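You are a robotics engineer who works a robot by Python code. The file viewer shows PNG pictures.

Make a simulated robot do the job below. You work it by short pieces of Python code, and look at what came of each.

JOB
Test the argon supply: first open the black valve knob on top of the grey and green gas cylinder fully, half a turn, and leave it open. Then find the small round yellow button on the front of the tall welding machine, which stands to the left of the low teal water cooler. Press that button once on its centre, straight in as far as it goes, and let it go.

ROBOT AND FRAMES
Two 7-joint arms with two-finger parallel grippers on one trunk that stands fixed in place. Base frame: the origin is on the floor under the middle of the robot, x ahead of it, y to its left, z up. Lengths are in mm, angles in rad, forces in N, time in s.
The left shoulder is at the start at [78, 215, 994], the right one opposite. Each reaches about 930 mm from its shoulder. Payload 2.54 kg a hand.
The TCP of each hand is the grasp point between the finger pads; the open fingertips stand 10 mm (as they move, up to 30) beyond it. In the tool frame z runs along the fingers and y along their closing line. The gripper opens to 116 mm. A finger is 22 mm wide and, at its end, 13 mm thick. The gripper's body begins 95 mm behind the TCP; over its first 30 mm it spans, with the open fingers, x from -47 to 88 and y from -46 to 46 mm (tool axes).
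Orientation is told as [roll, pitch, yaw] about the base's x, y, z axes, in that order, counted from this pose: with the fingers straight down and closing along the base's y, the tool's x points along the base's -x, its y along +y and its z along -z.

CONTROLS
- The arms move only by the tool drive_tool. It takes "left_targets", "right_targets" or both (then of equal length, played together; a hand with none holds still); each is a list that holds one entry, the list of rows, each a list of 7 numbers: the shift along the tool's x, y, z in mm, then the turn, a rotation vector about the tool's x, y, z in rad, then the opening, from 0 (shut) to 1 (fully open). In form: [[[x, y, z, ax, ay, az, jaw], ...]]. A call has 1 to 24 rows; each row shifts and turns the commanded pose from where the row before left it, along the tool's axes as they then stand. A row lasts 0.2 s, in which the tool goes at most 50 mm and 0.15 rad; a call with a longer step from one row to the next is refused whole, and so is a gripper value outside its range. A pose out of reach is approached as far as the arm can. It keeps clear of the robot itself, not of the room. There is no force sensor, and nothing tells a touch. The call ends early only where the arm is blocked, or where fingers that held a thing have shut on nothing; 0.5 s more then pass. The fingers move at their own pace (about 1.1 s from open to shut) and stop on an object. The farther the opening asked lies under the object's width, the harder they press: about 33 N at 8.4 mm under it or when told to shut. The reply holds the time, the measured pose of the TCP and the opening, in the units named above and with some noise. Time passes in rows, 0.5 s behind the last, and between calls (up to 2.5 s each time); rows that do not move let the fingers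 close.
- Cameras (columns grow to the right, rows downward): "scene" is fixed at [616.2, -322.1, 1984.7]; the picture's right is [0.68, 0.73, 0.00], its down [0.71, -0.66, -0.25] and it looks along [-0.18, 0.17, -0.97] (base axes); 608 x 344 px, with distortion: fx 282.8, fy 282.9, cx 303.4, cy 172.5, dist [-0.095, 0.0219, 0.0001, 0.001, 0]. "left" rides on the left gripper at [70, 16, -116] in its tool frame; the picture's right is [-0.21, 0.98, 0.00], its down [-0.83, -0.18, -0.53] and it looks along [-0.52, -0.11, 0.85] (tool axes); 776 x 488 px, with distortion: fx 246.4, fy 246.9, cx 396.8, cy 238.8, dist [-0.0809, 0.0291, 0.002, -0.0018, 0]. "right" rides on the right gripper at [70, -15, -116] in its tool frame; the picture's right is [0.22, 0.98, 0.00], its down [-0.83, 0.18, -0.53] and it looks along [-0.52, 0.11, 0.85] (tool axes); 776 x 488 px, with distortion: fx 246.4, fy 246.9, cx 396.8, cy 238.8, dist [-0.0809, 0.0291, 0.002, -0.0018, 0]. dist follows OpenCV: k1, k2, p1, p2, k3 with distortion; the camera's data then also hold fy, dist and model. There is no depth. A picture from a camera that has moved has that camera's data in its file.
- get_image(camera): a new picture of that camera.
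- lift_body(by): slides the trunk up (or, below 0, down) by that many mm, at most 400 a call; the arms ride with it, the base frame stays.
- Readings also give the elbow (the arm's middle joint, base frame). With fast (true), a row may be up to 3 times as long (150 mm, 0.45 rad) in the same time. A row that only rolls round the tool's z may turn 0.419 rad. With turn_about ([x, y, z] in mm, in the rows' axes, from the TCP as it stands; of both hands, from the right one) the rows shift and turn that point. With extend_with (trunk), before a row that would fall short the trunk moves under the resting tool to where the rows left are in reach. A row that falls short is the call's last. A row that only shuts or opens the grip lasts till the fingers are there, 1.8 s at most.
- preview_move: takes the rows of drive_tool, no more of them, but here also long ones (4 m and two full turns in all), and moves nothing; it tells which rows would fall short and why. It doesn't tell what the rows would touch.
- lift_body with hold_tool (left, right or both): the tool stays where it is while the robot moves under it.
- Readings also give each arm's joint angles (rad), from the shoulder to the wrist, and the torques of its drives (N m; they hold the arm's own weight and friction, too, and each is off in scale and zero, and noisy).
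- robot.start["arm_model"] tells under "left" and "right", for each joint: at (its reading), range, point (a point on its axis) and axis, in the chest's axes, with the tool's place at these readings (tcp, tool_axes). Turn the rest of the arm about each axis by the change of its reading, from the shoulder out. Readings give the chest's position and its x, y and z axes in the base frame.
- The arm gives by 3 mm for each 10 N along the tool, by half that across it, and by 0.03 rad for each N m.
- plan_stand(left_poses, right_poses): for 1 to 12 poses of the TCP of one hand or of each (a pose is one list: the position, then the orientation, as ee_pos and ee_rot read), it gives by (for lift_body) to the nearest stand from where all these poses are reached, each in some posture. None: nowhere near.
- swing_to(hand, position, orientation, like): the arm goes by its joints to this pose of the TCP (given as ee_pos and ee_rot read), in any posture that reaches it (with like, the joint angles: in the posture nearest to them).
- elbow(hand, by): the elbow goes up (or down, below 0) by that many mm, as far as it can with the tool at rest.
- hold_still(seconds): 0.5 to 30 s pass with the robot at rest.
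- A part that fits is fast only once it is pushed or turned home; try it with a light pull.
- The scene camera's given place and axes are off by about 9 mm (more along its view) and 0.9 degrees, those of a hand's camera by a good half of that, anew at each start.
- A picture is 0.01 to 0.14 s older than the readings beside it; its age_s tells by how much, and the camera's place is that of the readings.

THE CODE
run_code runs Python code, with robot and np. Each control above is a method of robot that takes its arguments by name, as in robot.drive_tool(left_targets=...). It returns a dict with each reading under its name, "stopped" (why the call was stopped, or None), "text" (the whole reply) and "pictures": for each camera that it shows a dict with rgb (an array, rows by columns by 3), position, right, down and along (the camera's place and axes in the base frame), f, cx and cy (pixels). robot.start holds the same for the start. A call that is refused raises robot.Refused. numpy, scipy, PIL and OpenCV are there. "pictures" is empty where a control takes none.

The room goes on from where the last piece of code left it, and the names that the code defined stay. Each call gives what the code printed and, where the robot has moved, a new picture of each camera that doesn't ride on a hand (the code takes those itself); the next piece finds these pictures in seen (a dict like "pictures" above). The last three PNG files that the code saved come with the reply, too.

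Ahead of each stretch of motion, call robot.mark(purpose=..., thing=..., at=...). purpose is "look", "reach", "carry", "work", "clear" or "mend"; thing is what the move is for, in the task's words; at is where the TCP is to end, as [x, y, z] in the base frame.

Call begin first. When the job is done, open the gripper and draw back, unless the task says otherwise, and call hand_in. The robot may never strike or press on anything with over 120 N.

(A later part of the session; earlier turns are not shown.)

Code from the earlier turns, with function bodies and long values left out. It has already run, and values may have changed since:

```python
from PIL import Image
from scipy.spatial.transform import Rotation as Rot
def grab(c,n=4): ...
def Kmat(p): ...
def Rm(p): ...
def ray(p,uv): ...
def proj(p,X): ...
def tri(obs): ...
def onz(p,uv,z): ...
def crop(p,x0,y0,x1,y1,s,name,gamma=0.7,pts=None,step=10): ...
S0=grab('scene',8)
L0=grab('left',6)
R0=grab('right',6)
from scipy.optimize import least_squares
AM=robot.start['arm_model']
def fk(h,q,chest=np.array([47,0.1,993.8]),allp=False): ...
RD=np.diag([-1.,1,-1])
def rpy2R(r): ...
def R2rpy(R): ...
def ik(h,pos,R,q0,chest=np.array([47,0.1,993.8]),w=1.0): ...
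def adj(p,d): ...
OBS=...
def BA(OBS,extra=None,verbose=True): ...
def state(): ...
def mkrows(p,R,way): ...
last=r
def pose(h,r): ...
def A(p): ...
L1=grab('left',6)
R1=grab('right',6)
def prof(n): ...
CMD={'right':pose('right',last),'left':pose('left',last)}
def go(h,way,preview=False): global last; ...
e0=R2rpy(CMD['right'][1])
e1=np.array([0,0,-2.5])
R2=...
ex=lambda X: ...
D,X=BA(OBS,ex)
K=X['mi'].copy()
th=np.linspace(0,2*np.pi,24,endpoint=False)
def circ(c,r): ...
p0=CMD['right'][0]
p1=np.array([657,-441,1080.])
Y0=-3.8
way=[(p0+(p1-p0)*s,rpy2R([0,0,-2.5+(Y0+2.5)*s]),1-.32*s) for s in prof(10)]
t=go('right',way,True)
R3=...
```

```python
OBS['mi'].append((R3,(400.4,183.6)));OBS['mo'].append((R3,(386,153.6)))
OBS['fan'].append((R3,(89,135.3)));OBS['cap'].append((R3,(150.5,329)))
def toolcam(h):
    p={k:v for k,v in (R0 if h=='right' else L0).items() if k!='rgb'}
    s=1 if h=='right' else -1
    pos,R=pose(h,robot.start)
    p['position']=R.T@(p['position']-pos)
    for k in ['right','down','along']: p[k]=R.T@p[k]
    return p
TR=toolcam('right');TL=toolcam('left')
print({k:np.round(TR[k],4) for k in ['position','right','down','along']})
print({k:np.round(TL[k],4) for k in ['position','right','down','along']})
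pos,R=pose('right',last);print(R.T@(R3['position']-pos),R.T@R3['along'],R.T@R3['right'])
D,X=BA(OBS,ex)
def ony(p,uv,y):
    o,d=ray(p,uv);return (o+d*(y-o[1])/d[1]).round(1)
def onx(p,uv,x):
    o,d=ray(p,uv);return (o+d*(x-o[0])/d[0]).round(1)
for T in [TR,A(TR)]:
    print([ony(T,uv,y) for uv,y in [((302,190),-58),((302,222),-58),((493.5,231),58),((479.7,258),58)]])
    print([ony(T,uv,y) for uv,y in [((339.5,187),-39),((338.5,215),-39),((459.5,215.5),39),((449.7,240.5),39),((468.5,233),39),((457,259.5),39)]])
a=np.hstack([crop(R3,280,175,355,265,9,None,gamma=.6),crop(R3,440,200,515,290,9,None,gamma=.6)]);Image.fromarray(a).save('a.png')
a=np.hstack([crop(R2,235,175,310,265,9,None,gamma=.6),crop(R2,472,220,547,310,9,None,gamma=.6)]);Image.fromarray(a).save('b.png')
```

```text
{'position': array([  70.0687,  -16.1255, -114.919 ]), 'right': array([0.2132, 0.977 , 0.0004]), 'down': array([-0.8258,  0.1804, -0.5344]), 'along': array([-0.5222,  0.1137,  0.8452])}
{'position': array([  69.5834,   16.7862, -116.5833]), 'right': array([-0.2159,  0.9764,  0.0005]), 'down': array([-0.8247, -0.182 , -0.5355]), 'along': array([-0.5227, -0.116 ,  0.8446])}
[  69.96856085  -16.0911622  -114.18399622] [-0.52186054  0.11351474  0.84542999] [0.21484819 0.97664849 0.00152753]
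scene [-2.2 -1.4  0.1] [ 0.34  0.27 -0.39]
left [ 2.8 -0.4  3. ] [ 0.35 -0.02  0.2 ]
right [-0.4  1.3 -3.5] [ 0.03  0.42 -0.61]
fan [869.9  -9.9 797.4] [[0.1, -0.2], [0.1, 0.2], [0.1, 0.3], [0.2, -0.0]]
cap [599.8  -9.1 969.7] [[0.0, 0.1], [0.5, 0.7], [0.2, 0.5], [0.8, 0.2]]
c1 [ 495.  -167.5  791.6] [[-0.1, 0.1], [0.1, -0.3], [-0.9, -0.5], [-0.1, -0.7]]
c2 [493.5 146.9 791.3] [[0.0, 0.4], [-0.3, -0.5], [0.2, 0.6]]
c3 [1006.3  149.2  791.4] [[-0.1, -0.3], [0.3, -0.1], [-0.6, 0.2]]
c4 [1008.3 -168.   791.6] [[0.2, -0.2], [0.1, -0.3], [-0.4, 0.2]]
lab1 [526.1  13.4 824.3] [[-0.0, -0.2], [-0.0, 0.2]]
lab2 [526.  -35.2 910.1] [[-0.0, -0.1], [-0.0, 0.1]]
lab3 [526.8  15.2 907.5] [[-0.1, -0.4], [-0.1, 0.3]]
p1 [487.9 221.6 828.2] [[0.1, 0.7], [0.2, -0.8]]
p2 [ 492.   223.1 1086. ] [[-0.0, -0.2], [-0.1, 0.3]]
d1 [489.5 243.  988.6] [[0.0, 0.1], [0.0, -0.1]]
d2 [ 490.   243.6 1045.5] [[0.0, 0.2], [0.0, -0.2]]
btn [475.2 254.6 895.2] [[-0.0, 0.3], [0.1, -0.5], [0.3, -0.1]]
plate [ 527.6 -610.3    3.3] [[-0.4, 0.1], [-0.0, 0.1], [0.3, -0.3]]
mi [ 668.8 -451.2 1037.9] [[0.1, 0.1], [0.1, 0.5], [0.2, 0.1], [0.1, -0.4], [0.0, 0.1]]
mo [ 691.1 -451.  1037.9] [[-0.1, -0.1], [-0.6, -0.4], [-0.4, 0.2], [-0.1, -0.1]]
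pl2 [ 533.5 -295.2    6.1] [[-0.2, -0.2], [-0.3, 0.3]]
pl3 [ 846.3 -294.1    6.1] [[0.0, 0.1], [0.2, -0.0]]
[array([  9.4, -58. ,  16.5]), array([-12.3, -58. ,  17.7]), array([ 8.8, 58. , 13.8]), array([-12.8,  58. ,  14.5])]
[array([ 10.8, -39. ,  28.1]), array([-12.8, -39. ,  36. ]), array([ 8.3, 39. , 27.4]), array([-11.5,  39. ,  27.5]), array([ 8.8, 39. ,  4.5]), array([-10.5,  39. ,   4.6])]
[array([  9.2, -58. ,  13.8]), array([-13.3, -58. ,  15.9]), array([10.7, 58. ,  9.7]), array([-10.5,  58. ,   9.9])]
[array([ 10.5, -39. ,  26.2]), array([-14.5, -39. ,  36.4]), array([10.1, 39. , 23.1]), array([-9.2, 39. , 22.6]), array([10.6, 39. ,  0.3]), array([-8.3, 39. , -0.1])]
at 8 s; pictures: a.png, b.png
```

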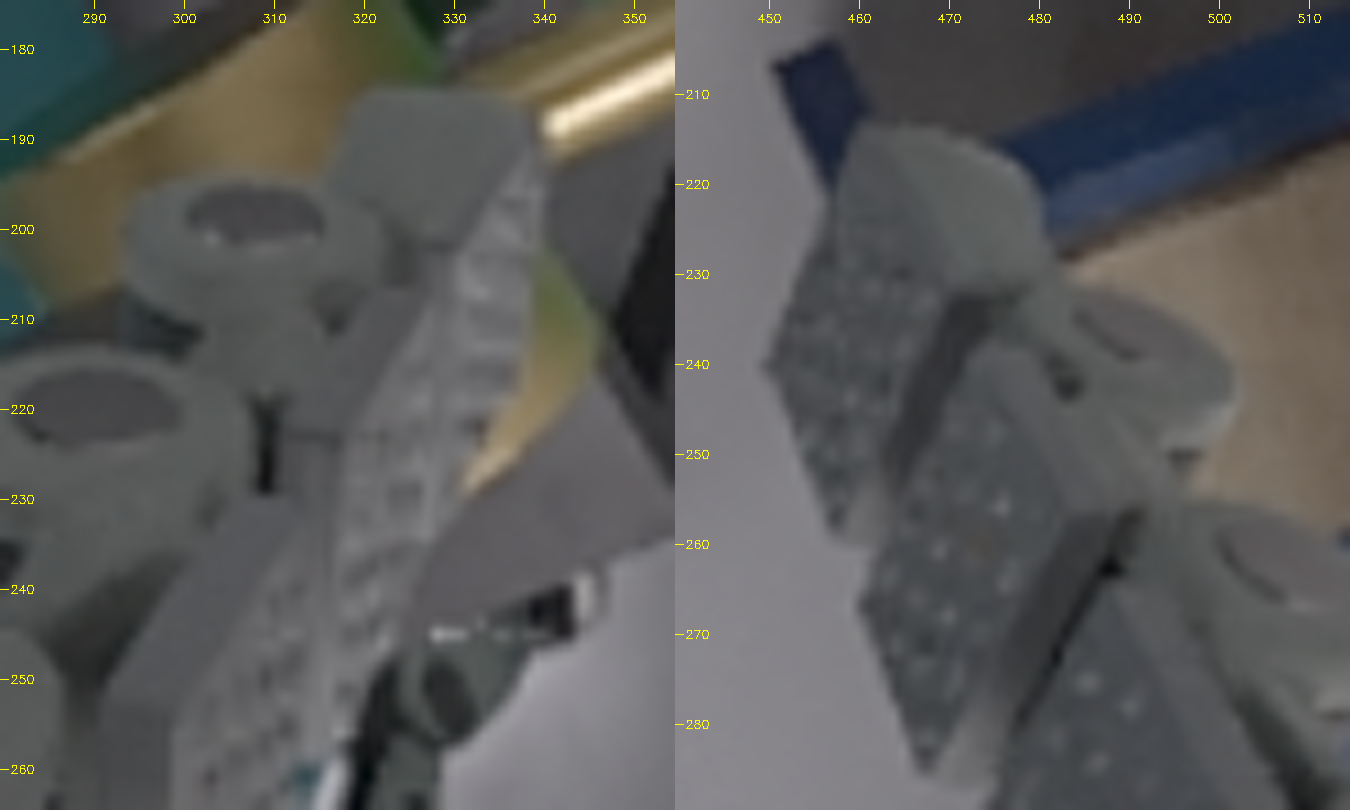

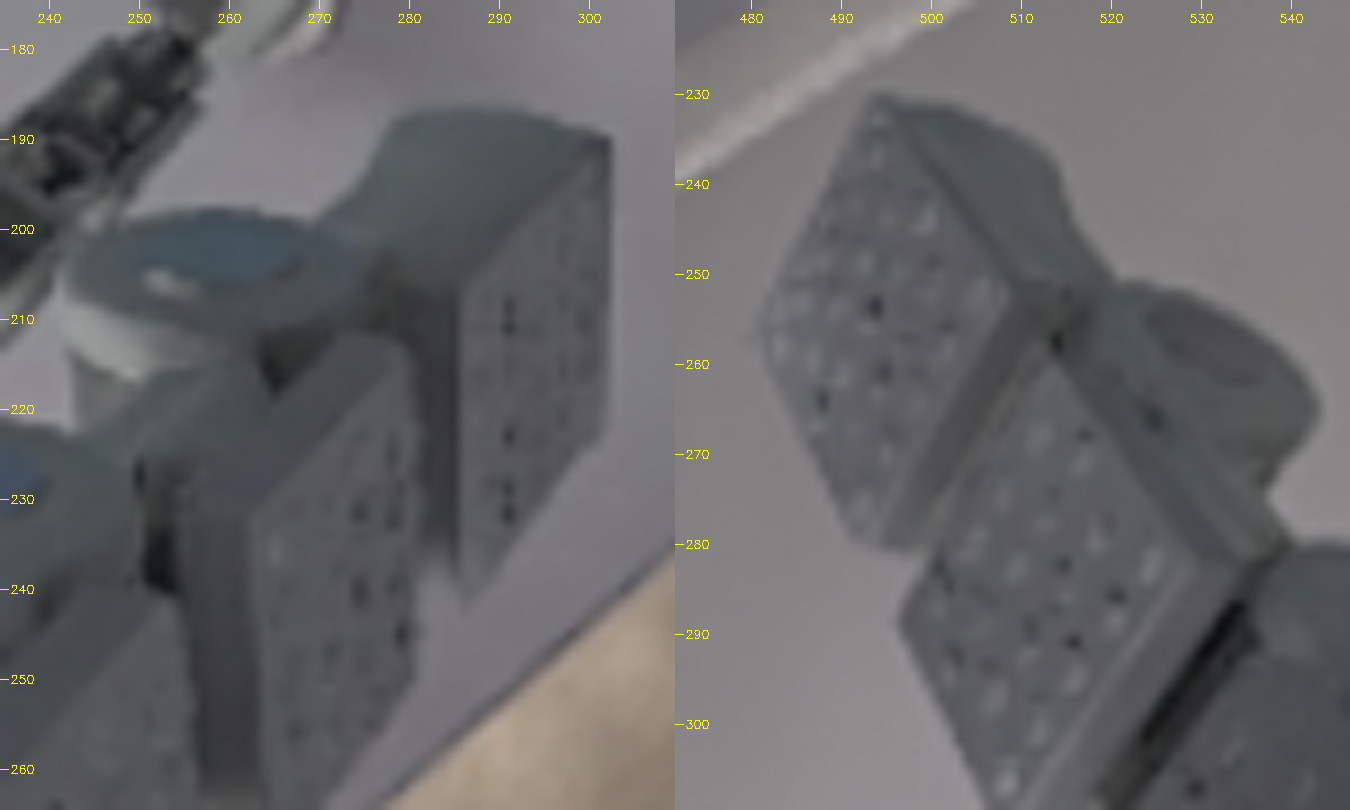

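```python
TR['position']=np.array([70,-15.4,-115.6]);TL['position']=np.array([70,15.6,-116.])
for T,s in [(TR,1),(TL,-1)]:
    T['along']=np.array([-.5222,.1143*s,.8451]);T['along']/=np.linalg.norm(T['along'])
    T['right']=np.array([.2138*s,.9769,0]);T['right']/=np.linalg.norm(T['right']);T['down']=np.cross(T['along'],T['right'])
FIX=[(TR,[10.5,-58,10],(302.3,190)),(TR,[-10.5,-58,10],(302,222.5)),(TR,[10.5,58,10],(493.7,230.3)),(TR,[-10.5,58,10],(480,257.5)),
     (TR,[10.5,-58,-13],(285.7,207)),(TR,[-10.5,-58,-13],(285.5,242.7)),(TR,[10.5,58,-13],(509.3,251.7)),(TR,[-10.5,58,-13],(493,280.5))]
for T,P_,uv in FIX: print((proj(A(T),P_)[0]-uv).round(1))
def BA2(OBS,extra,FIX,verbose=True):
    names=list(OBS);X0=np.array([tri(OBS[n])[0] for n in names]);cams=['scene','left','right']
    pics=[];
    for n in names:
        for p,_ in OBS[n]:
            if p['cam']!='scene' and id(p) not in pics: pics.append(id(p))
    m=len(pics)*6
    sig=np.array([[6,6,9,.009,.009,.009],[3,3,4.5,.0055,.0055,.0055],[3,3,4.5,.0055,.0055,.0055]]);sp=np.array([.5,.5,.5,.0015,.0015,.0015])
    def f(x):
        D=x[:18].reshape(3,6)*sig;E=x[18:18+m].reshape(-1,6)*sp;X=x[18+m:].reshape(-1,3);res=[x[:18+m]];c={}
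        for n,Xi in zip(names,X):
            for p,uv in OBS[n]:
                if id(p) not in c: c[id(p)]=adj(p,D[cams.index(p['cam'])]+(E[pics.index(id(p))] if id(p) in pics else 0))
                res.append((proj(c[id(p)],Xi)[0]-uv)/0.5)
        for T,P_,uv in FIX: res.append((proj(adj(T,D[cams.index(T['cam'])]),P_)[0]-uv)/1.5)
        res.append(extra(dict(zip(names,X))))
        return np.concatenate(res)
    s=least_squares(f,np.r_[np.zeros(18+m),X0.ravel()],loss='soft_l1',f_scale=2,max_nfev=25)
    D=dict(zip(cams,s.x[:18].reshape(3,6)*sig));X=dict(zip(names,s.x[18+m:].reshape(-1,3)))
    for c in cams: print(c,D[c][:3].round(1),np.degrees(D[c][3:]).round(2))
    print('cost',s.cost,{n:X[n].round(1).tolist() for n in names})
    return D,X
D,X=BA2(OBS,ex,FIX)
for T,P_,uv in FIX: print((proj(A(T),P_)[0]-uv).round(1))
from scipy.ndimage import map_coordinates
def rimfit(p,c,r0,z):
    g=p['rgb'].mean(2);pts=[]
    for a in np.linspace(0,2*np.pi,48,endpoint=False):
        rr=np.arange(r0-2.5,r0+2.5,.1);W=np.c_[c[0]+rr*np.cos(a),c[1]+rr*np.sin(a),np.full(len(rr),z)]
        uv=proj(p,W);v=map_coordinates(g,[uv[:,1],uv[:,0]],order=3);i=np.argmax(np.gradient(v));pts.append(W[i])
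    pts=np.array(pts)
    s=least_squares(lambda x:np.hypot(pts[:,0]-x[0],pts[:,1]-x[1])-x[2],[c[0],c[1],r0],loss='cauchy',f_scale=.3)
    return s.x.round(2),np.median(np.abs(s.fun)).round(2)
K=X['mi'].copy()
print(rimfit(A(R3),K,26.2,K[2]-6),rimfit(A(R2),K,26.5,K[2]-6))
def tcp_from_cam(p):
    T=TR if p['cam']=='right' else TL
    R=Rm(p)@Rm(T).T;U,_,V=np.linalg.svd(R);R=U@V
    return p['position']-R@T['position'],R
for p in [R0,R1,R2,R3]:
    a,b=tcp_from_cam(p);print(a.round(1),R2rpy(b).round(4))
```

```text
[-3.5 -0.5]
[-4.1 -0.7]
[-2.1 -0.1]
[-1.8 -0.5]
[-3.1  0. ]
[-2.4  0.1]
[-3.9  0.1]
[-3.9  0.2]
scene [-3.2 -1.   3.9] [ 0.33  0.33 -0.45]
left [1.6 0.2 5.1] [0.35 0.   0.22]
right [-2.3  1.3 -3.5] [ 0.08  0.52 -0.59]
cost 22.326173714757385 {'fan': [868.7, -10.9, 797.3], 'cap': [599.8, -10.2, 969.3], 'c1': [495.3, -166.9, 793.0], 'c2': [493.7, 145.7, 792.4], 'c3': [1004.6, 147.9, 792.7], 'c4': [1006.7, -168.1, 792.7], 'lab1': [526.7, 12.6, 823.9], 'lab2': [526.8, -36.1, 909.2], 'lab3': [527.4, 14.3, 907.0], 'p1': [487.9, 220.0, 829.6], 'p2': [491.7, 221.1, 1086.9], 'd1': [489.4, 241.0, 989.9], 'd2': [489.8, 241.5, 1046.7], 'btn': [475.2, 252.7, 896.7], 'plate': [528.2, -609.9, 2.6], 'mi': [668.7, -450.2, 1037.2], 'mo': [691.2, -450.0, 1037.2], 'pl2': [535.3, -293.7, 6.1], 'pl3': [848.0, -292.3, 6.4]}
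[-0.7 -0.4]
[-1.5 -0.5]
[0.3 0. ]
[ 0.5 -0.3]
[0.2 0.2]
[0.6 0.3]
[-1.1  0.2]
[-1.3  0.3]
(array([ 669.19, -449.2 ,   27.63]), np.float64(0.14)) (array([ 668.7 , -450.39,   28.71]), np.float64(0.28))
[ 392.6 -107.2 1212.7] [ 0.0026 -0.0009 -0.0016]
[ 392.8 -107.7 1270.2] [ 0.0032 -0.0003 -0.0021]
[ 559.  -349.6 1147.2] [ 0.0068 -0.0007 -2.4989]
[ 656.3 -442.1 1079.7] [0.0004 0.0052 2.4851]
at 8 s; pictures: none, as the robot has not moved
```

```python
G=np.array([669.7,-448.7,1046.])
robot.mark(purpose='reach',thing='black valve knob of the gas cylinder',at=[669,-450,1046])
p0=CMD['right'][0];Rg=rpy2R([0,0,Y0])
way=[(p0+(G-p0)*np.array([a,a,b]),Rg,.68) for a,b in [(.4,.25),(.8,.6),(1,.87),(1,1)]]+[(G,Rg,.68),(G,Rg,.33)]
t=go('right',way,True);print(t)
if 'every row' in t:
    go('right',way)
    R4=grab('right',6);R4['cam']='right'
    crop(R4,270,120,530,320,5,'b.png',pts=proj(A(R4),np.r_[[K],circ(K-[0,0,4],27)]))
    L2=grab('left',6);L2['cam']='left'
    crop(L2,130,280,230,380,9,'c.png',pts=proj(A(L2),np.r_[[K],[last['right_ee_pos']]]))
    print(tcp_from_cam(R4)[0])
```

```text
every row is in reach
time_s: 10.0
right_ee_pos: [670.2, -449.0, 1046.5]
right_ee_rot: [0.001, 0.005, 2.486]
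right_grip_width: 55.5
right_joint angles: [2.117, 0.567, -2.244, 0.538, -1.042, 1.784, 0.527]
right_joint torques: [18.27, -6.02, 3.95, -4.07, -0.17, -0.02, -0.22]
right_elbow: [340.8, -391.1, 1200.0]
right joints allow a turn about the tool's z of: [2.443, -3.491]
trunk travel left (down, up): [-288.0, 1.0]
chest position: [48.6, 1.0, 1050.9]
chest axes: [[1.0, 0.0, 0.0], [0.0, 1.0, -0.0001], [0.0, 0.0001, 1.0]]
[ 669.83482322 -451.27691825 1048.46232624]
at 10 s; pictures: scene, b.png, c.png
```

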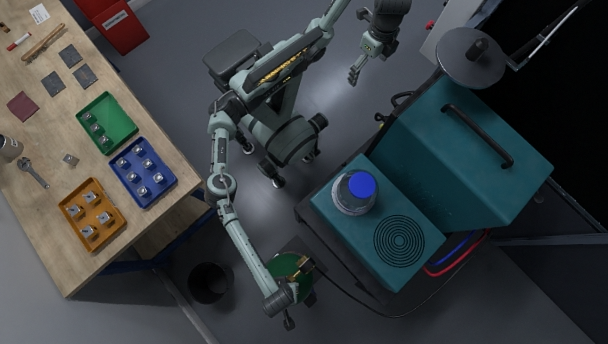

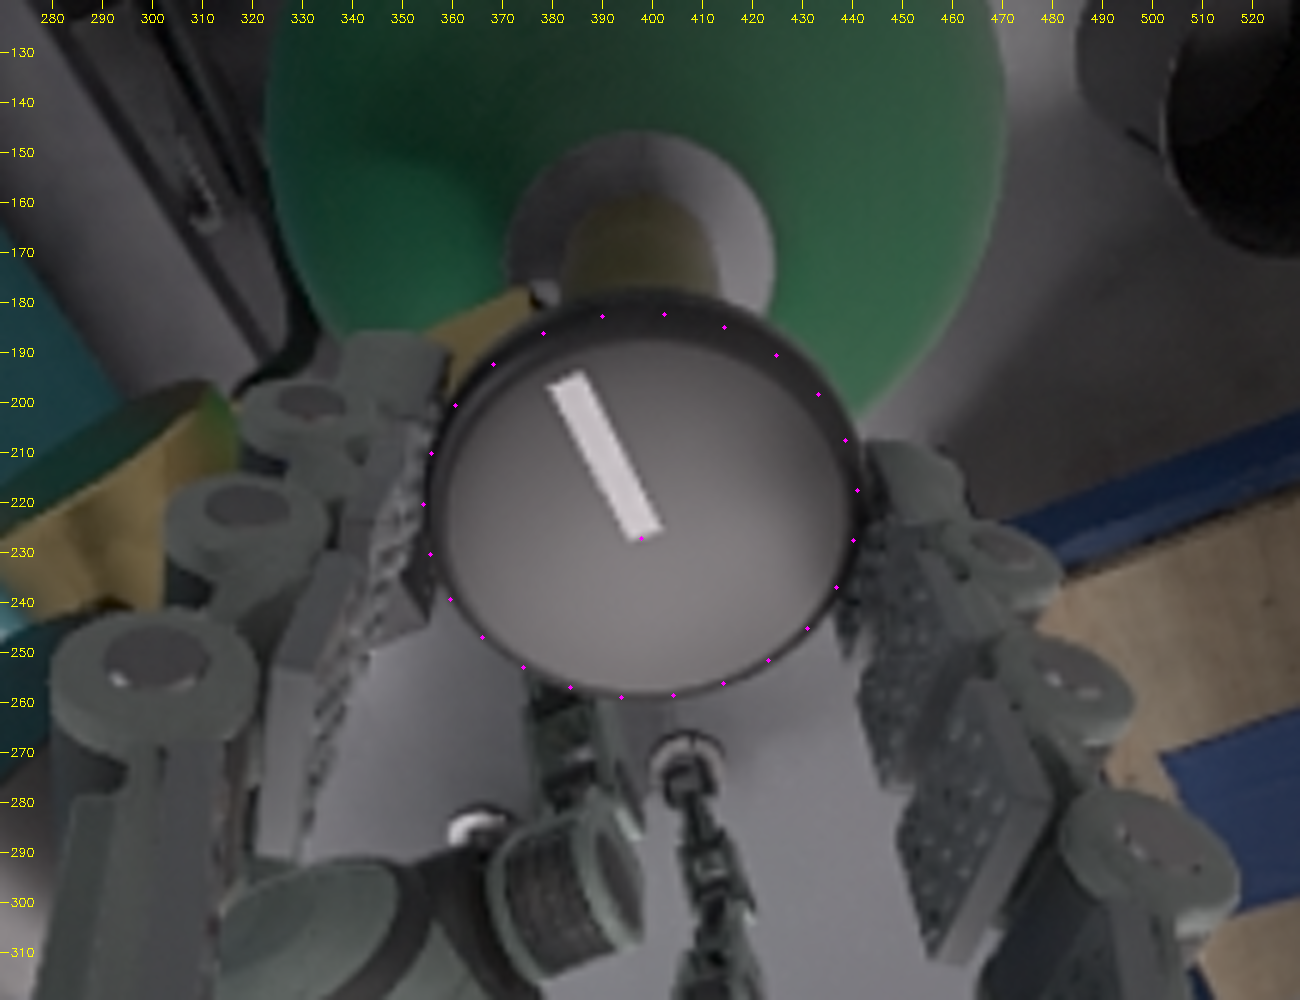

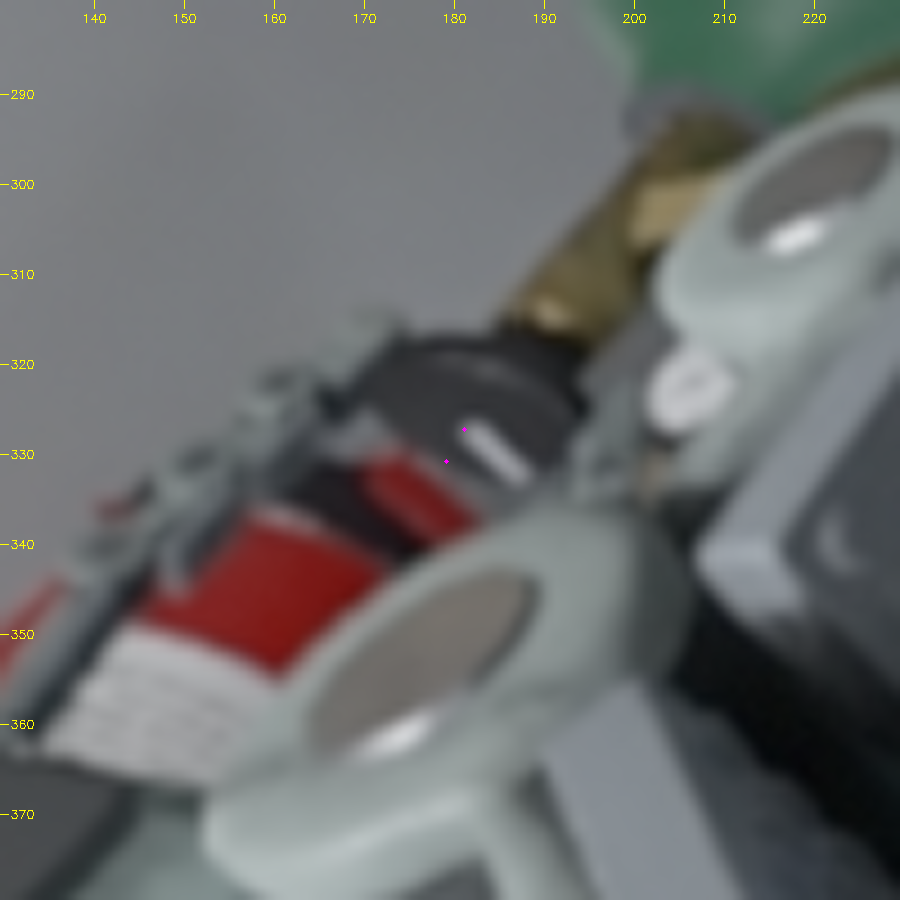

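```python
def markang(p,z=1037.5):
    q=A(p);c=onz(q,(398.7,226.7),z)
    xs=np.arange(-27,27,.25);Xg,Yg=np.meshgrid(xs,xs);W=np.c_[c[0]+Xg.ravel(),c[1]+Yg.ravel(),np.full(Xg.size,z)]
    uv=proj(q,W);v=map_coordinates(p['rgb'].mean(2),[uv[:,1],uv[:,0]],order=1)
    ins=np.hypot(Xg,Yg).ravel()<25;m=ins&(v>.85*np.percentile(v[ins],99))
    P_=W[m,:2];mu=P_.mean(0);U,S_,V=np.linalg.svd(P_-mu,full_matrices=False);d=V[0]*np.sign(V[0]@(mu-c[:2]))
    return round(float(np.degrees(np.arctan2(d[1],d[0]))),1),(mu-11.2*d).round(1),int(m.sum())
kc=onz(A(TR),(398.7,226.7),9.0);print('knob in tool',kc,markang(R4))
robot.mark(purpose='work',thing='black valve knob of the gas cylinder',at=[669,-450,1046])
way=[(G,rpy2R([0,0,Y0+a]),.33) for a in [.08,.22,.40,.58,.72]]
go('right',way)
R5=grab('right',4);R5['cam']='right';print(markang(R5),np.degrees(.72))
crop(R5,270,120,530,320,4,'b.png')
```

```text
knob in tool [0.08622415 0.05337734 9.        ] (-0.1, array([ 668.6, -451. ]), 1245)
time_s: 11.4
right_ee_pos: [670.1, -449.1, 1046.5]
right_ee_rot: [-0.001, 0.007, -3.088]
right_grip_width: 55.5
right_joint angles: [2.101, 0.579, -2.173, 0.536, -1.1, 1.798, -0.176]
right_joint torques: [16.77, -4.94, 4.24, -2.9, 0.06, 0.19, -0.42]
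right_elbow: [340.2, -393.8, 1191.6]
right joints allow a turn about the tool's z of: [3.142, -2.793]
trunk travel left (down, up): [-288.0, 1.0]
chest position: [48.5, 1.1, 1050.9]
chest axes: [[1.0, 0.0, 0.0001], [0.0, 1.0, -0.0001], [-0.0001, 0.0001, 1.0]]
(40.8, array([ 668.8, -450.2]), 1191) 41.25296124941927
at 11 s; pictures: scene, b.png
```

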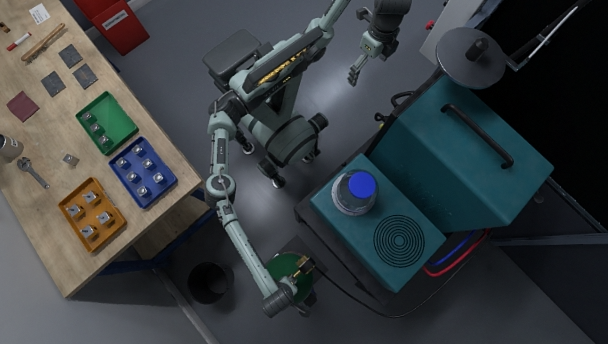

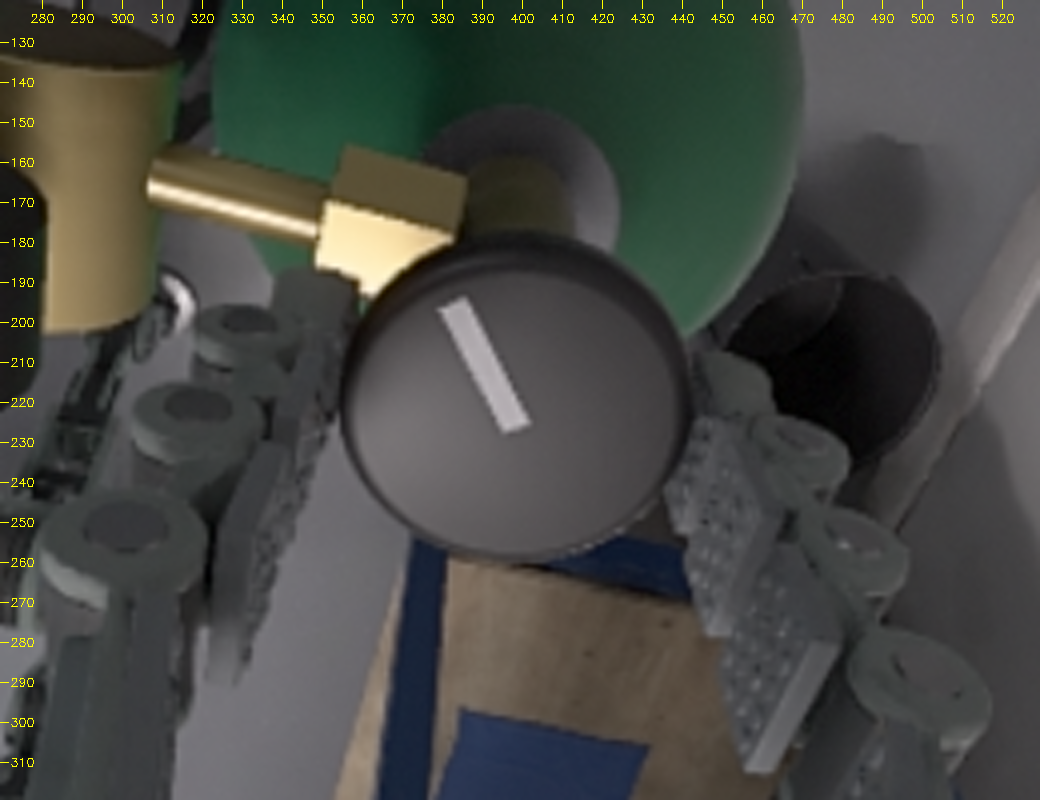

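```python
way=[(G,rpy2R([0,0,Y0+a]),.33) for a in [.85,1.05,1.28,1.51,1.74,1.97,2.20,2.43,2.65,2.85,3.0,3.1,3.16,3.2]]
t=go('right',way,True);print(t)
if 'every row' in t:
    go('right',way)
    R6=grab('right',4);R6['cam']='right';print(markang(R6),np.degrees(3.2))
    crop(R6,270,120,530,320,4,'b.png')
    crop(R6,0,0,776,488,2,'a.png',step=50)
    L2=grab('left',6);L2['cam']='left'
    crop(L2,130,280,230,380,9,'c.png')
```

```text
every row is in reach
time_s: 14.4
right_ee_pos: [670.6, -449.3, 1046.3]
right_ee_rot: [0.003, -0.002, -0.633]
right_grip_width: 55.5
right_joint angles: [2.065, 0.592, -2.037, 0.527, -1.215, 1.829, -2.621]
right_joint torques: [17.0, -5.06, 4.42, -2.41, -0.08, 0.16, -1.04]
right_elbow: [350.6, -393.9, 1187.9]
right joints allow a turn about the tool's z of: [5.585, -0.349]
trunk travel left (down, up): [-288.0, 1.0]
chest position: [48.4, 0.2, 1052.9]
chest axes: [[1.0, 0.0, 0.0001], [0.0, 1.0, -0.0002], [-0.0001, 0.0002, 1.0]]
(179.9, array([ 669.6, -450.6]), 1193) 183.34649444186346
at 14 s; pictures: scene, b.png, a.png, c.png
```

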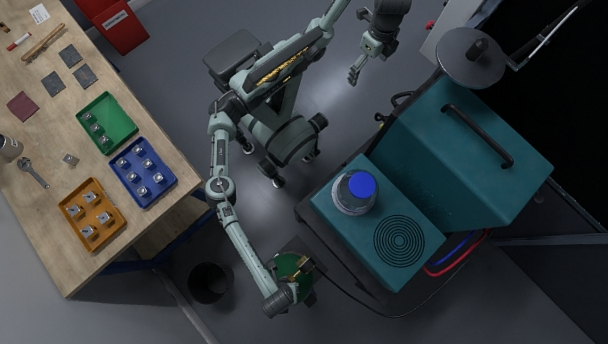

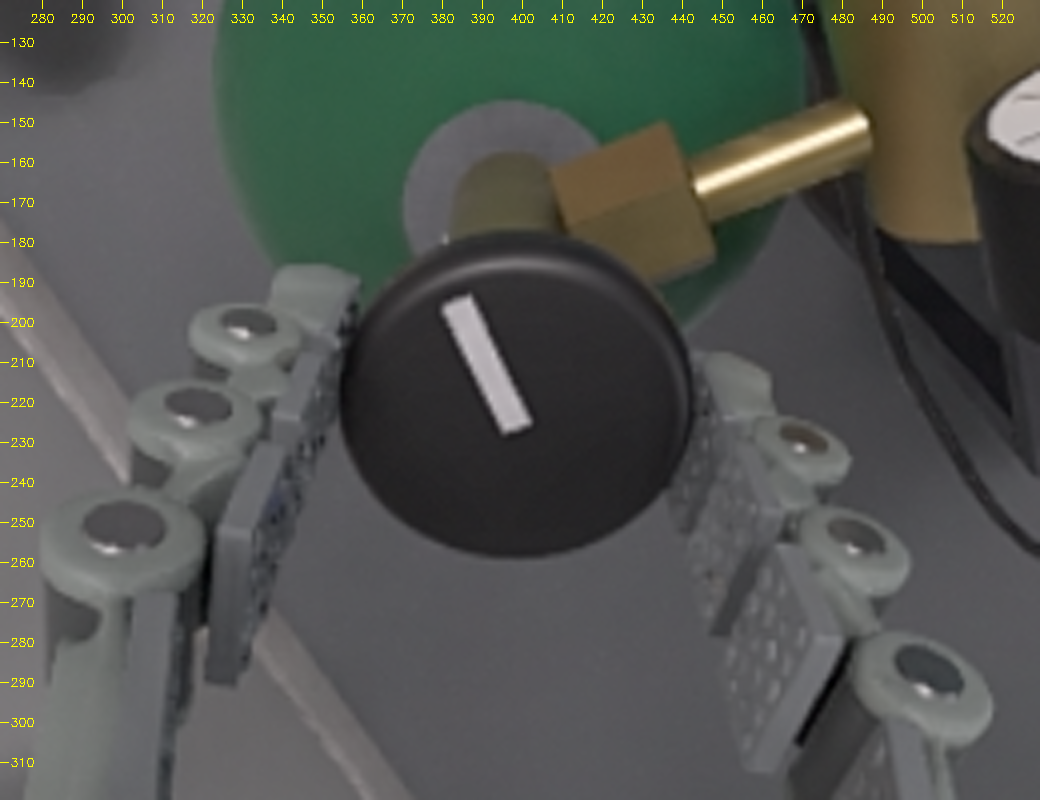

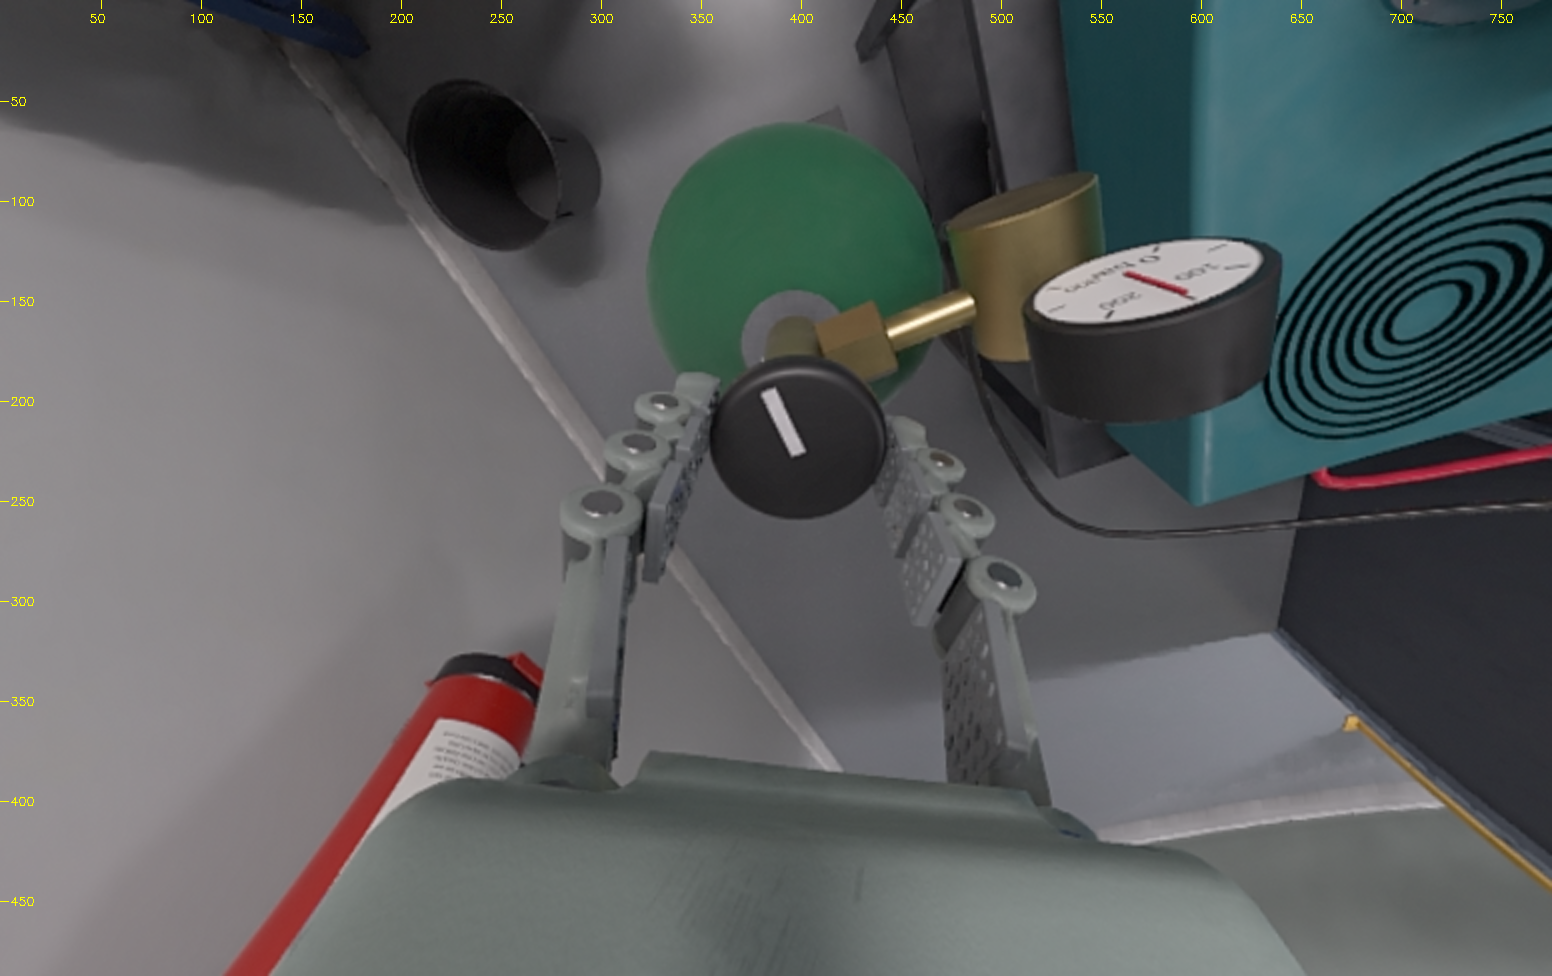

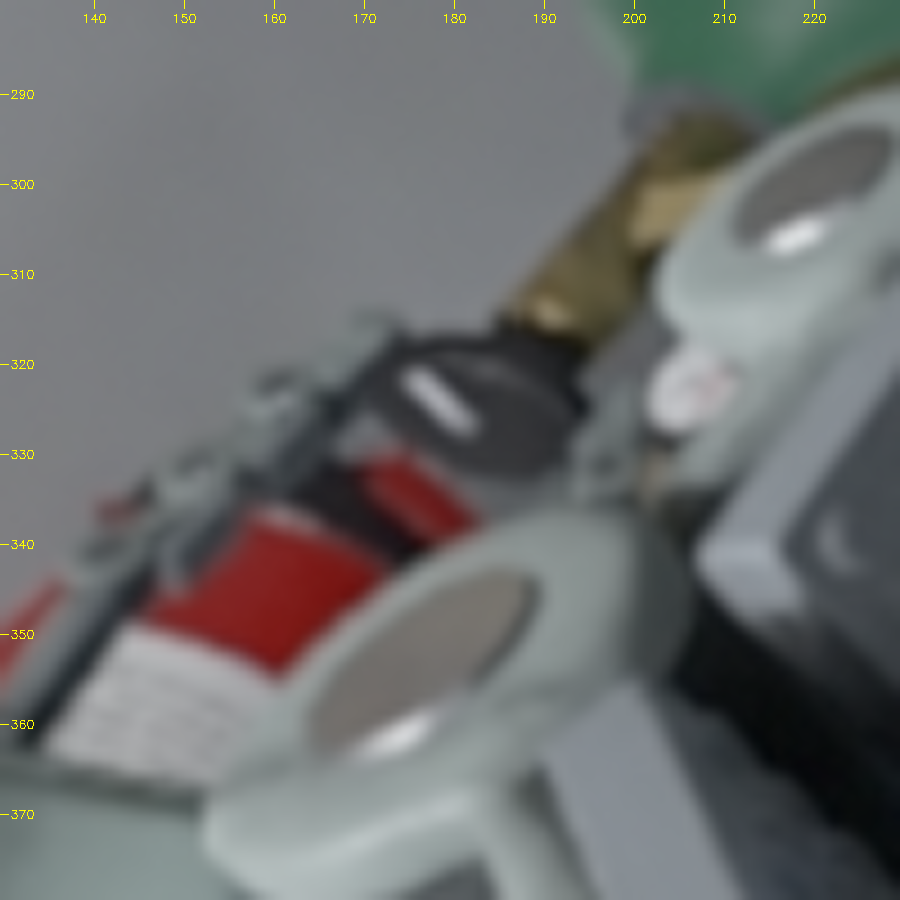

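```python
B=np.array([476,252.7,896.5]);CH=np.array(last['chest position'])
def Rpress(yaw,pitchup,roll):
    return Rot.from_euler('z',yaw).as_matrix()@Rot.from_euler('y',-np.pi/2-pitchup).as_matrix()@RD@Rot.from_euler('z',roll).as_matrix()
rng=np.random.default_rng(0)
def family(h,pos,R,n=25):
    rg=np.array(AM[h]['range']);out=[]
    for i in range(n):
        q,e,er=ik(h,pos,R,rng.uniform(rg[:,0],rg[:,1]),CH,w=.3)
        if e<.5 and er<.005: out.append((np.min(np.minimum(q-rg[:,0],rg[:,1]-q)),q))
    return sorted(out,key=lambda t:-t[0])
for h,yaw,pu in [('right',0,0),('right',.1,0),('right',.17,0),('right',.26,0),('left',0,0),('left',0,.15)]:
    R=Rpress(yaw,pu,0);pos=B-[25,0,0]-30*R[:,2]
    F=family(h,pos,R);print(h,yaw,pu,len(F))
    for m,q in F[:3]: print('   ',round(m,2),q.round(2),fk(h,q,CH,True)[2][3].round())
print('box',tri([(A(L0),(708,112)),(A(S0),(419.3,50.7))]))
print('partition foot',onz(A(L0),(535,92),0),onz(A(R0),(520,150),0))
```

```text
right 0 0 9
    0.0 [ 0.37 -0.4  -1.45  1.62  1.91  1.62 -2.04] [195. -60. 761.]
    0.0 [ 0.83 -0.4  -1.69  1.62  2.38  1.98 -1.79] [309. -60. 839.]
    0.0 [ 0.37 -0.4  -1.45  1.62  1.91  1.62 -2.04] [195. -60. 761.]
right 0.1 0 15
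    0.06 [ 0.33 -0.34 -1.42  1.72  1.93  1.5  -2.08] [186. -80. 748.]
    0.05 [ 0.27 -0.35 -1.39  1.72 -1.26 -1.44  1.04] [166. -77. 743.]
    0.05 [ 0.26 -0.35 -1.39  1.72  1.88  1.43 -2.1 ] [164. -77. 742.]
right 0.17 0 14
    0.13 [ 0.63 -0.27 -1.58  1.79  2.21  1.7  -1.95] [ 274. -103.  785.]
    0.12 [ 0.4  -0.28 -1.45  1.79 -1.12 -1.5   1.07] [208. -99. 749.]
    0.12 [ 0.39 -0.28 -1.45  1.79 -1.12 -1.49  1.06] [206. -98. 748.]
right 0.26 0 11
    0.2 [ 0.61 -0.2  -1.56  1.86 -0.91 -1.6   1.16] [ 274. -124.  776.]
    0.13 [ 0.13 -0.27 -1.3   1.86 -1.22 -1.17  0.92] [ 127. -102.  725.]
    0.12 [ 0.11 -0.28 -1.29  1.86 -1.23 -1.15  0.92] [ 121. -100.  724.]
left 0 0 0
left 0 0.15 0
box (array([ 393.8,  473.2, 1094. ]), [11.8, 11.8])
partition foot [460.21512426 827.66393385   0.        ] [446.07154417 588.08087327   0.        ]
at 14 s; pictures: none, as the robot has not moved
```

```python
from scipy.spatial.transform import Slerp
print('bench corner',tri([(A(R2),(292,291.3)),(A(S0),(203,181.7))]))
print('bench edge',onz(A(S0),(60,0),880), 'tray',onz(A(S0),(177,178),900))
def bez(Pts,s):
    Pts=np.array(Pts,float)
    while len(Pts)>1: Pts=Pts[:-1]*(1-s)+Pts[1:]*s
    return Pts[0]
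Rk=CMD['right'][1]
def route(yaw,n=20,back=75):
    Rp=Rpress(yaw,0,0);pre=B-[back,0,0]-30*Rp[:,2]
    sl=Slerp([0,1],Rot.from_matrix([Rk,Rp]))
    C=[[628,-444,1092],[470,-370,1130],[385,-60,950],pre]
    ss=np.linspace(0,1,400);pts=np.array([bez(C,s) for s in ss]);L=np.r_[0,np.cumsum(np.linalg.norm(np.diff(pts,axis=0),axis=1))]
    way=[(bez(C,np.interp(u*L[-1],L,ss)),sl(u).as_matrix(),max(0,.68*(1-max(0,u-.15)/.6))) for u in prof(n)]
    return way,Rp,pre
clear=[(G,Rk,.68),(G+[-2,0,14],Rk,.68),(G+[-14,1,34],Rk,.68),(np.array([628,-444,1092.]),Rk,.68)]
for yaw in [.05,.1,.15,.2,.26]:
    way,Rp,pre=route(yaw,19)
    print(yaw,go('right',clear+way+[(pre+[90,0,0],Rp,0)],True))
way,Rp,pre=route(.15,20)
q=np.array(last['right_joint angles'])
for p_,R_,j in clear+way:
    q,e,er=ik('right',p_,R_,q,CH,w=3);pts=fk('right',q,CH,True)[2]
    print(p_.round(),q.round(2),'elbow',pts[3].round(),'wrist',pts[5].round(),round(e,1))
```

```text
bench corner (array([ 143. , -452.8,  837. ]), [1.2, 1.2])
bench edge [-1170.06979879  -439.82142243   880.        ] tray [  84.69376413 -514.34556513  900.        ]
0.05 right hand would fall short: row 14, 15, 16, 17, 18, 19, 20, 21, 22, 23, 24 (row 14: joint 4 at its end (1 is at the shoulder); short by 33.0 mm and 0.07 rad; another posture of the arm reaches the last pose; with extend_with the robot looks for a place from which the rows are in reach)
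0.1 right hand would fall short: row 14, 15, 16, 17, 18, 19, 20, 21, 22, 23, 24 (row 14: joint 4 at its end (1 is at the shoulder); short by 41.0 mm and 0.087 rad; another posture of the arm reaches the last pose; with extend_with the robot looks for a place from which the rows are in reach)
0.15 right hand would fall short: row 14, 15, 16, 17, 18, 19, 20, 21, 22, 23, 24 (row 14: joint 4 at its end (1 is at the shoulder); short by 44.0 mm and 0.105 rad; another posture of the arm reaches the last pose; with extend_with the robot looks for a place from which the rows are in reach)
0.2 right hand would fall short: row 13, 14, 15, 16, 17, 18, 19, 20, 21, 22, 23, 24 (row 13: joint 4 at its end (1 is at the shoulder); short by 6.0 mm and 0.017 rad; another posture of the arm reaches the last pose; with extend_with the robot looks for a place from which the rows are in reach)
0.26 right hand would fall short: row 13, 14, 15, 16, 17, 18, 19, 20, 21, 22, 23, 24 (row 13: joint 4 at its end (1 is at the shoulder); short by 10.0 mm and 0.017 rad; another posture of the arm reaches the last pose; with extend_with the robot looks for a place from which the rows are in reach)
[ 670. -449. 1046.] [ 2.07  0.6  -2.04  0.54 -1.22  1.83 -2.64] elbow [ 346. -397. 1187.] wrist [ 670. -449. 1281.] 0.0
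[ 668. -449. 1060.] [ 2.08  0.57 -2.04  0.5  -1.22  1.86 -2.67] elbow [ 348. -390. 1192.] wrist [ 668. -449. 1295.] 0.0
[ 656. -448. 1080.] [ 2.12  0.6  -2.04  0.54 -1.22  1.89 -2.64] elbow [ 338. -396. 1203.] wrist [ 656. -448. 1315.] 0.0
[ 628. -444. 1092.] [ 2.21  0.7  -2.04  0.76 -1.22  1.9  -2.54] elbow [ 308. -427. 1212.] wrist [ 628. -444. 1327.] 0.0
[ 608. -433. 1096.] [ 2.28  0.8  -2.03  0.98 -1.23  1.86 -2.43] elbow [ 278. -454. 1214.] wrist [ 598. -431. 1330.] 0.0
[ 575. -408. 1097.] [ 2.38  0.94 -2.01  1.3  -1.26  1.81 -2.28] elbow [ 239. -486. 1207.] wrist [ 545. -402. 1330.] 0.0
[ 546. -378. 1093.] [ 2.44  1.03 -1.98  1.55 -1.29  1.76 -2.15] elbow [ 211. -506. 1197.] wrist [ 497. -369. 1322.] 0.0
[ 522. -346. 1084.] [ 2.48  1.09 -1.96  1.76 -1.32  1.7  -2.03] elbow [ 194. -517. 1187.] wrist [ 454. -334. 1309.] 0.0
[ 501. -311. 1074.] [ 2.5   1.13 -1.95  1.95 -1.35  1.65 -1.92] elbow [ 184. -523. 1182.] wrist [ 414. -298. 1292.] 0.0
[ 482. -276. 1062.] [ 2.51  1.14 -1.93  2.11 -1.4   1.59 -1.79] elbow [ 181. -524. 1182.] wrist [ 378. -262. 1272.] 0.0
[ 466. -240. 1049.] [ 2.52  1.11 -1.92  2.26 -1.45  1.53 -1.65] elbow [ 185. -520. 1189.] wrist [ 344. -225. 1249.] 0.0
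[ 452. -203. 1035.] [ 2.51  1.05 -1.91  2.38 -1.53  1.48 -1.49] elbow [ 197. -508. 1204.] wrist [ 314. -189. 1225.] 0.0
[ 439. -166. 1021.] [ 2.49  0.94 -1.89  2.48 -1.62  1.44 -1.3 ] elbow [ 218. -485. 1226.] wrist [ 286. -153. 1199.] 0.0
[ 428. -128. 1007.] [ 2.48  0.76 -1.89  2.51 -1.69  1.42 -1.12] elbow [ 248. -441. 1260.] wrist [ 270. -111. 1179.] 8.5
[418. -91. 993.] [ 2.48  0.53 -1.89  2.51 -1.75  1.42 -0.91] elbow [ 275. -376. 1294.] wrist [ 253.  -66. 1155.] 16.2
[409. -52. 980.] [ 2.47  0.3  -1.89  2.51 -1.83  1.46 -0.7 ] elbow [ 296. -300. 1314.] wrist [ 229.  -26. 1123.] 16.2
[401. -14. 966.] [ 2.45  0.09 -1.89  2.51 -1.91  1.53 -0.51] elbow [ 308. -227. 1318.] wrist [ 203.    1. 1087.] 8.6
[394.  26. 953.] [ 2.42 -0.1  -1.89  2.49 -1.97  1.61 -0.38] elbow [ 311. -161. 1310.] wrist [ 182.   24. 1054.] 0.0
[388.  65. 941.] [ 2.41 -0.28 -1.9   2.4  -2.    1.67 -0.32] elbow [ 304.  -99. 1294.] wrist [ 169.   58. 1024.] 0.0
[383. 105. 930.] [ 2.27 -0.4  -1.91  2.29 -2.09  1.84 -0.36] elbow [ 324.  -61. 1250.] wrist [158.  92. 995.] 0.0
[379. 145. 919.] [ 2.03 -0.4  -1.92  2.2  -2.32  2.01 -0.56] elbow [ 364.  -61. 1186.] wrist [161. 117. 978.] 11.6
[375. 185. 909.] [ 1.91 -0.4  -1.94  2.11 -2.52  2.01 -0.72] elbow [ 378.  -61. 1151.] wrist [173. 136. 963.] 28.1
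[372. 226. 901.] [ 1.69 -0.4  -1.97  1.99 -2.84  2.01 -0.97] elbow [ 392.  -61. 1083.] wrist [184. 163. 933.] 38.0
[371. 248. 896.] [ 1.68 -0.4  -1.95  1.98 -2.86  2.01 -1.02] elbow [ 392.  -61. 1080.] wrist [184. 167. 936.] 45.7
at 14 s; pictures: scene
```

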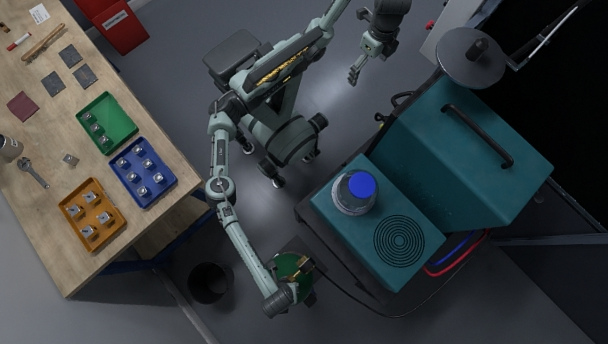

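```python
qn=np.array(last['right_joint angles'])
qs,_,_=ik('right',np.array([600,-440,1100.]),Rk,qn,CH,w=3);print(qs.round(2))
def show(qa,qb,n=13):
    pa=fk('right',qa,CH)[0];pb=fk('right',qb,CH)[0];u=(pb-pa)/np.linalg.norm(pb-pa)
    for s in np.linspace(0,1,n):
        p,R,pts=fk('right',qa+(qb-qa)*s,CH,True);d=p-pa
        print(' tcp',p.round(),'z',R[:,2].round(2),'elbow',pts[3].round(),'wrist',pts[5].round(),'dev',np.linalg.norm(d-u*(d@u)).round())
Rp=Rpress(.2,0,0);pre=B-[70,0,0]-30*Rp[:,2]
for like in [[0.63,-0.27,-1.58,1.79,2.21,1.7,-1.95],[0.6,-0.27,-1.56,1.79,-0.93,-1.7,1.19]]:
    qb,e,er=ik('right',pre,Rp,np.array(like),CH,w=1);print(qb.round(2),e);show(qs,qb)
```

```text
[ 2.28  0.79 -2.03  0.93 -1.22  1.91 -2.45]
[ 0.59 -0.28 -1.66  1.85  2.17  1.76 -1.98] 0.0004997119552852515
 tcp [ 600. -440. 1100.] z [-0.  0. -1.] elbow [ 281. -450. 1215.] wrist [ 600. -440. 1335.] dev 0.0
 tcp [ 599. -316. 1042.] z [-0.2   0.19 -0.96] elbow [ 319. -426. 1196.] wrist [ 645. -360. 1268.] dev 44.0
 tcp [ 565. -201.  996.] z [-0.45  0.34 -0.83] elbow [ 353. -400. 1169.] wrist [ 671. -281. 1190.] dev 54.0
 tcp [ 510. -104.  972.] z [-0.7   0.42 -0.58] elbow [ 381. -373. 1134.] wrist [ 675. -203. 1107.] dev 34.0
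 tcp [451. -28. 973.] z [-0.88  0.42 -0.23] elbow [ 402. -344. 1094.] wrist [ 657. -128. 1026.] dev 15.0
 tcp [403.  25. 994.] z [-0.92  0.36  0.18] elbow [ 415. -314. 1049.] wrist [618. -58. 953.] dev 56.0
 tcp [ 377.   61. 1024.] z [-0.79  0.24  0.56] elbow [ 418. -284. 1001.] wrist [563.   5. 891.] dev 94.0
 tcp [ 375.   86. 1048.] z [-0.51  0.11  0.86] elbow [ 412. -252.  953.] wrist [494.  60. 846.] dev 116.0
 tcp [ 392.  106. 1054.] z [-0.11 -0.01  0.99] elbow [ 397. -221.  907.] wrist [418. 108. 820.] dev 117.0
 tcp [ 415.  129. 1036.] z [ 0.32 -0.07  0.95] elbow [ 373. -190.  865.] wrist [340. 145. 814.] dev 101.0
 tcp [427. 161. 996.] z [ 0.69 -0.06  0.72] elbow [ 342. -158.  828.] wrist [266. 174. 826.] dev 73.0
 tcp [417. 201. 945.] z [0.92 0.04 0.38] elbow [ 304. -128.  799.] wrist [200. 192. 855.] dev 39.0
 tcp [377. 247. 896.] z [ 0.98  0.2  -0.  ] elbow [262. -98. 778.] wrist [146. 200. 896.] dev 0.0
[ 0.58 -0.28 -1.65  1.85 -0.99 -1.75  1.15] 0.0005091080798171966
 tcp [ 600. -440. 1100.] z [-0.  0. -1.] elbow [ 281. -450. 1215.] wrist [ 600. -440. 1335.] dev 0.0
 tcp [ 681. -354. 1035.] z [ 0.15  0.03 -0.99] elbow [ 319. -426. 1196.] wrist [ 646. -360. 1267.] dev 114.0
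 tcp [ 735. -248.  965.] z [ 0.27  0.14 -0.95] elbow [ 353. -400. 1168.] wrist [ 671. -281. 1189.] dev 209.0
 tcp [ 755. -128.  898.] z [ 0.34  0.32 -0.89] elbow [ 381. -373. 1133.] wrist [ 675. -203. 1106.] dev 275.0
 tcp [741.  -4. 843.] z [ 0.36  0.53 -0.77] elbow [ 402. -344. 1092.] wrist [ 657. -128. 1025.] dev 306.0
 tcp [698. 111. 809.] z [ 0.34  0.72 -0.6 ] elbow [ 414. -314. 1047.] wrist [618. -58. 951.] dev 302.0
 tcp [638. 208. 800.] z [ 0.32  0.87 -0.38] elbow [ 418. -284.  999.] wrist [562.   5. 889.] dev 268.0
 tcp [573. 279. 813.] z [ 0.34  0.93 -0.13] elbow [ 412. -253.  951.] wrist [493.  60. 844.] dev 216.0
 tcp [514. 320. 841.] z [0.41 0.91 0.09] elbow [ 396. -221.  905.] wrist [417. 108. 818.] dev 161.0
 tcp [469. 332. 872.] z [0.55 0.79 0.26] elbow [ 371. -190.  862.] wrist [339. 145. 812.] dev 114.0
 tcp [435. 319. 896.] z [0.73 0.62 0.3 ] elbow [ 339. -159.  826.] wrist [265. 173. 825.] dev 79.0
 tcp [408. 288. 905.] z [0.89 0.41 0.21] elbow [ 301. -128.  796.] wrist [199. 192. 855.] dev 45.0
 tcp [377. 247. 896.] z [ 0.98  0.2  -0.  ] elbow [258. -98. 775.] wrist [146. 200. 897.] dev 0.0
at 14 s; pictures: none, as the robot has not moved
```

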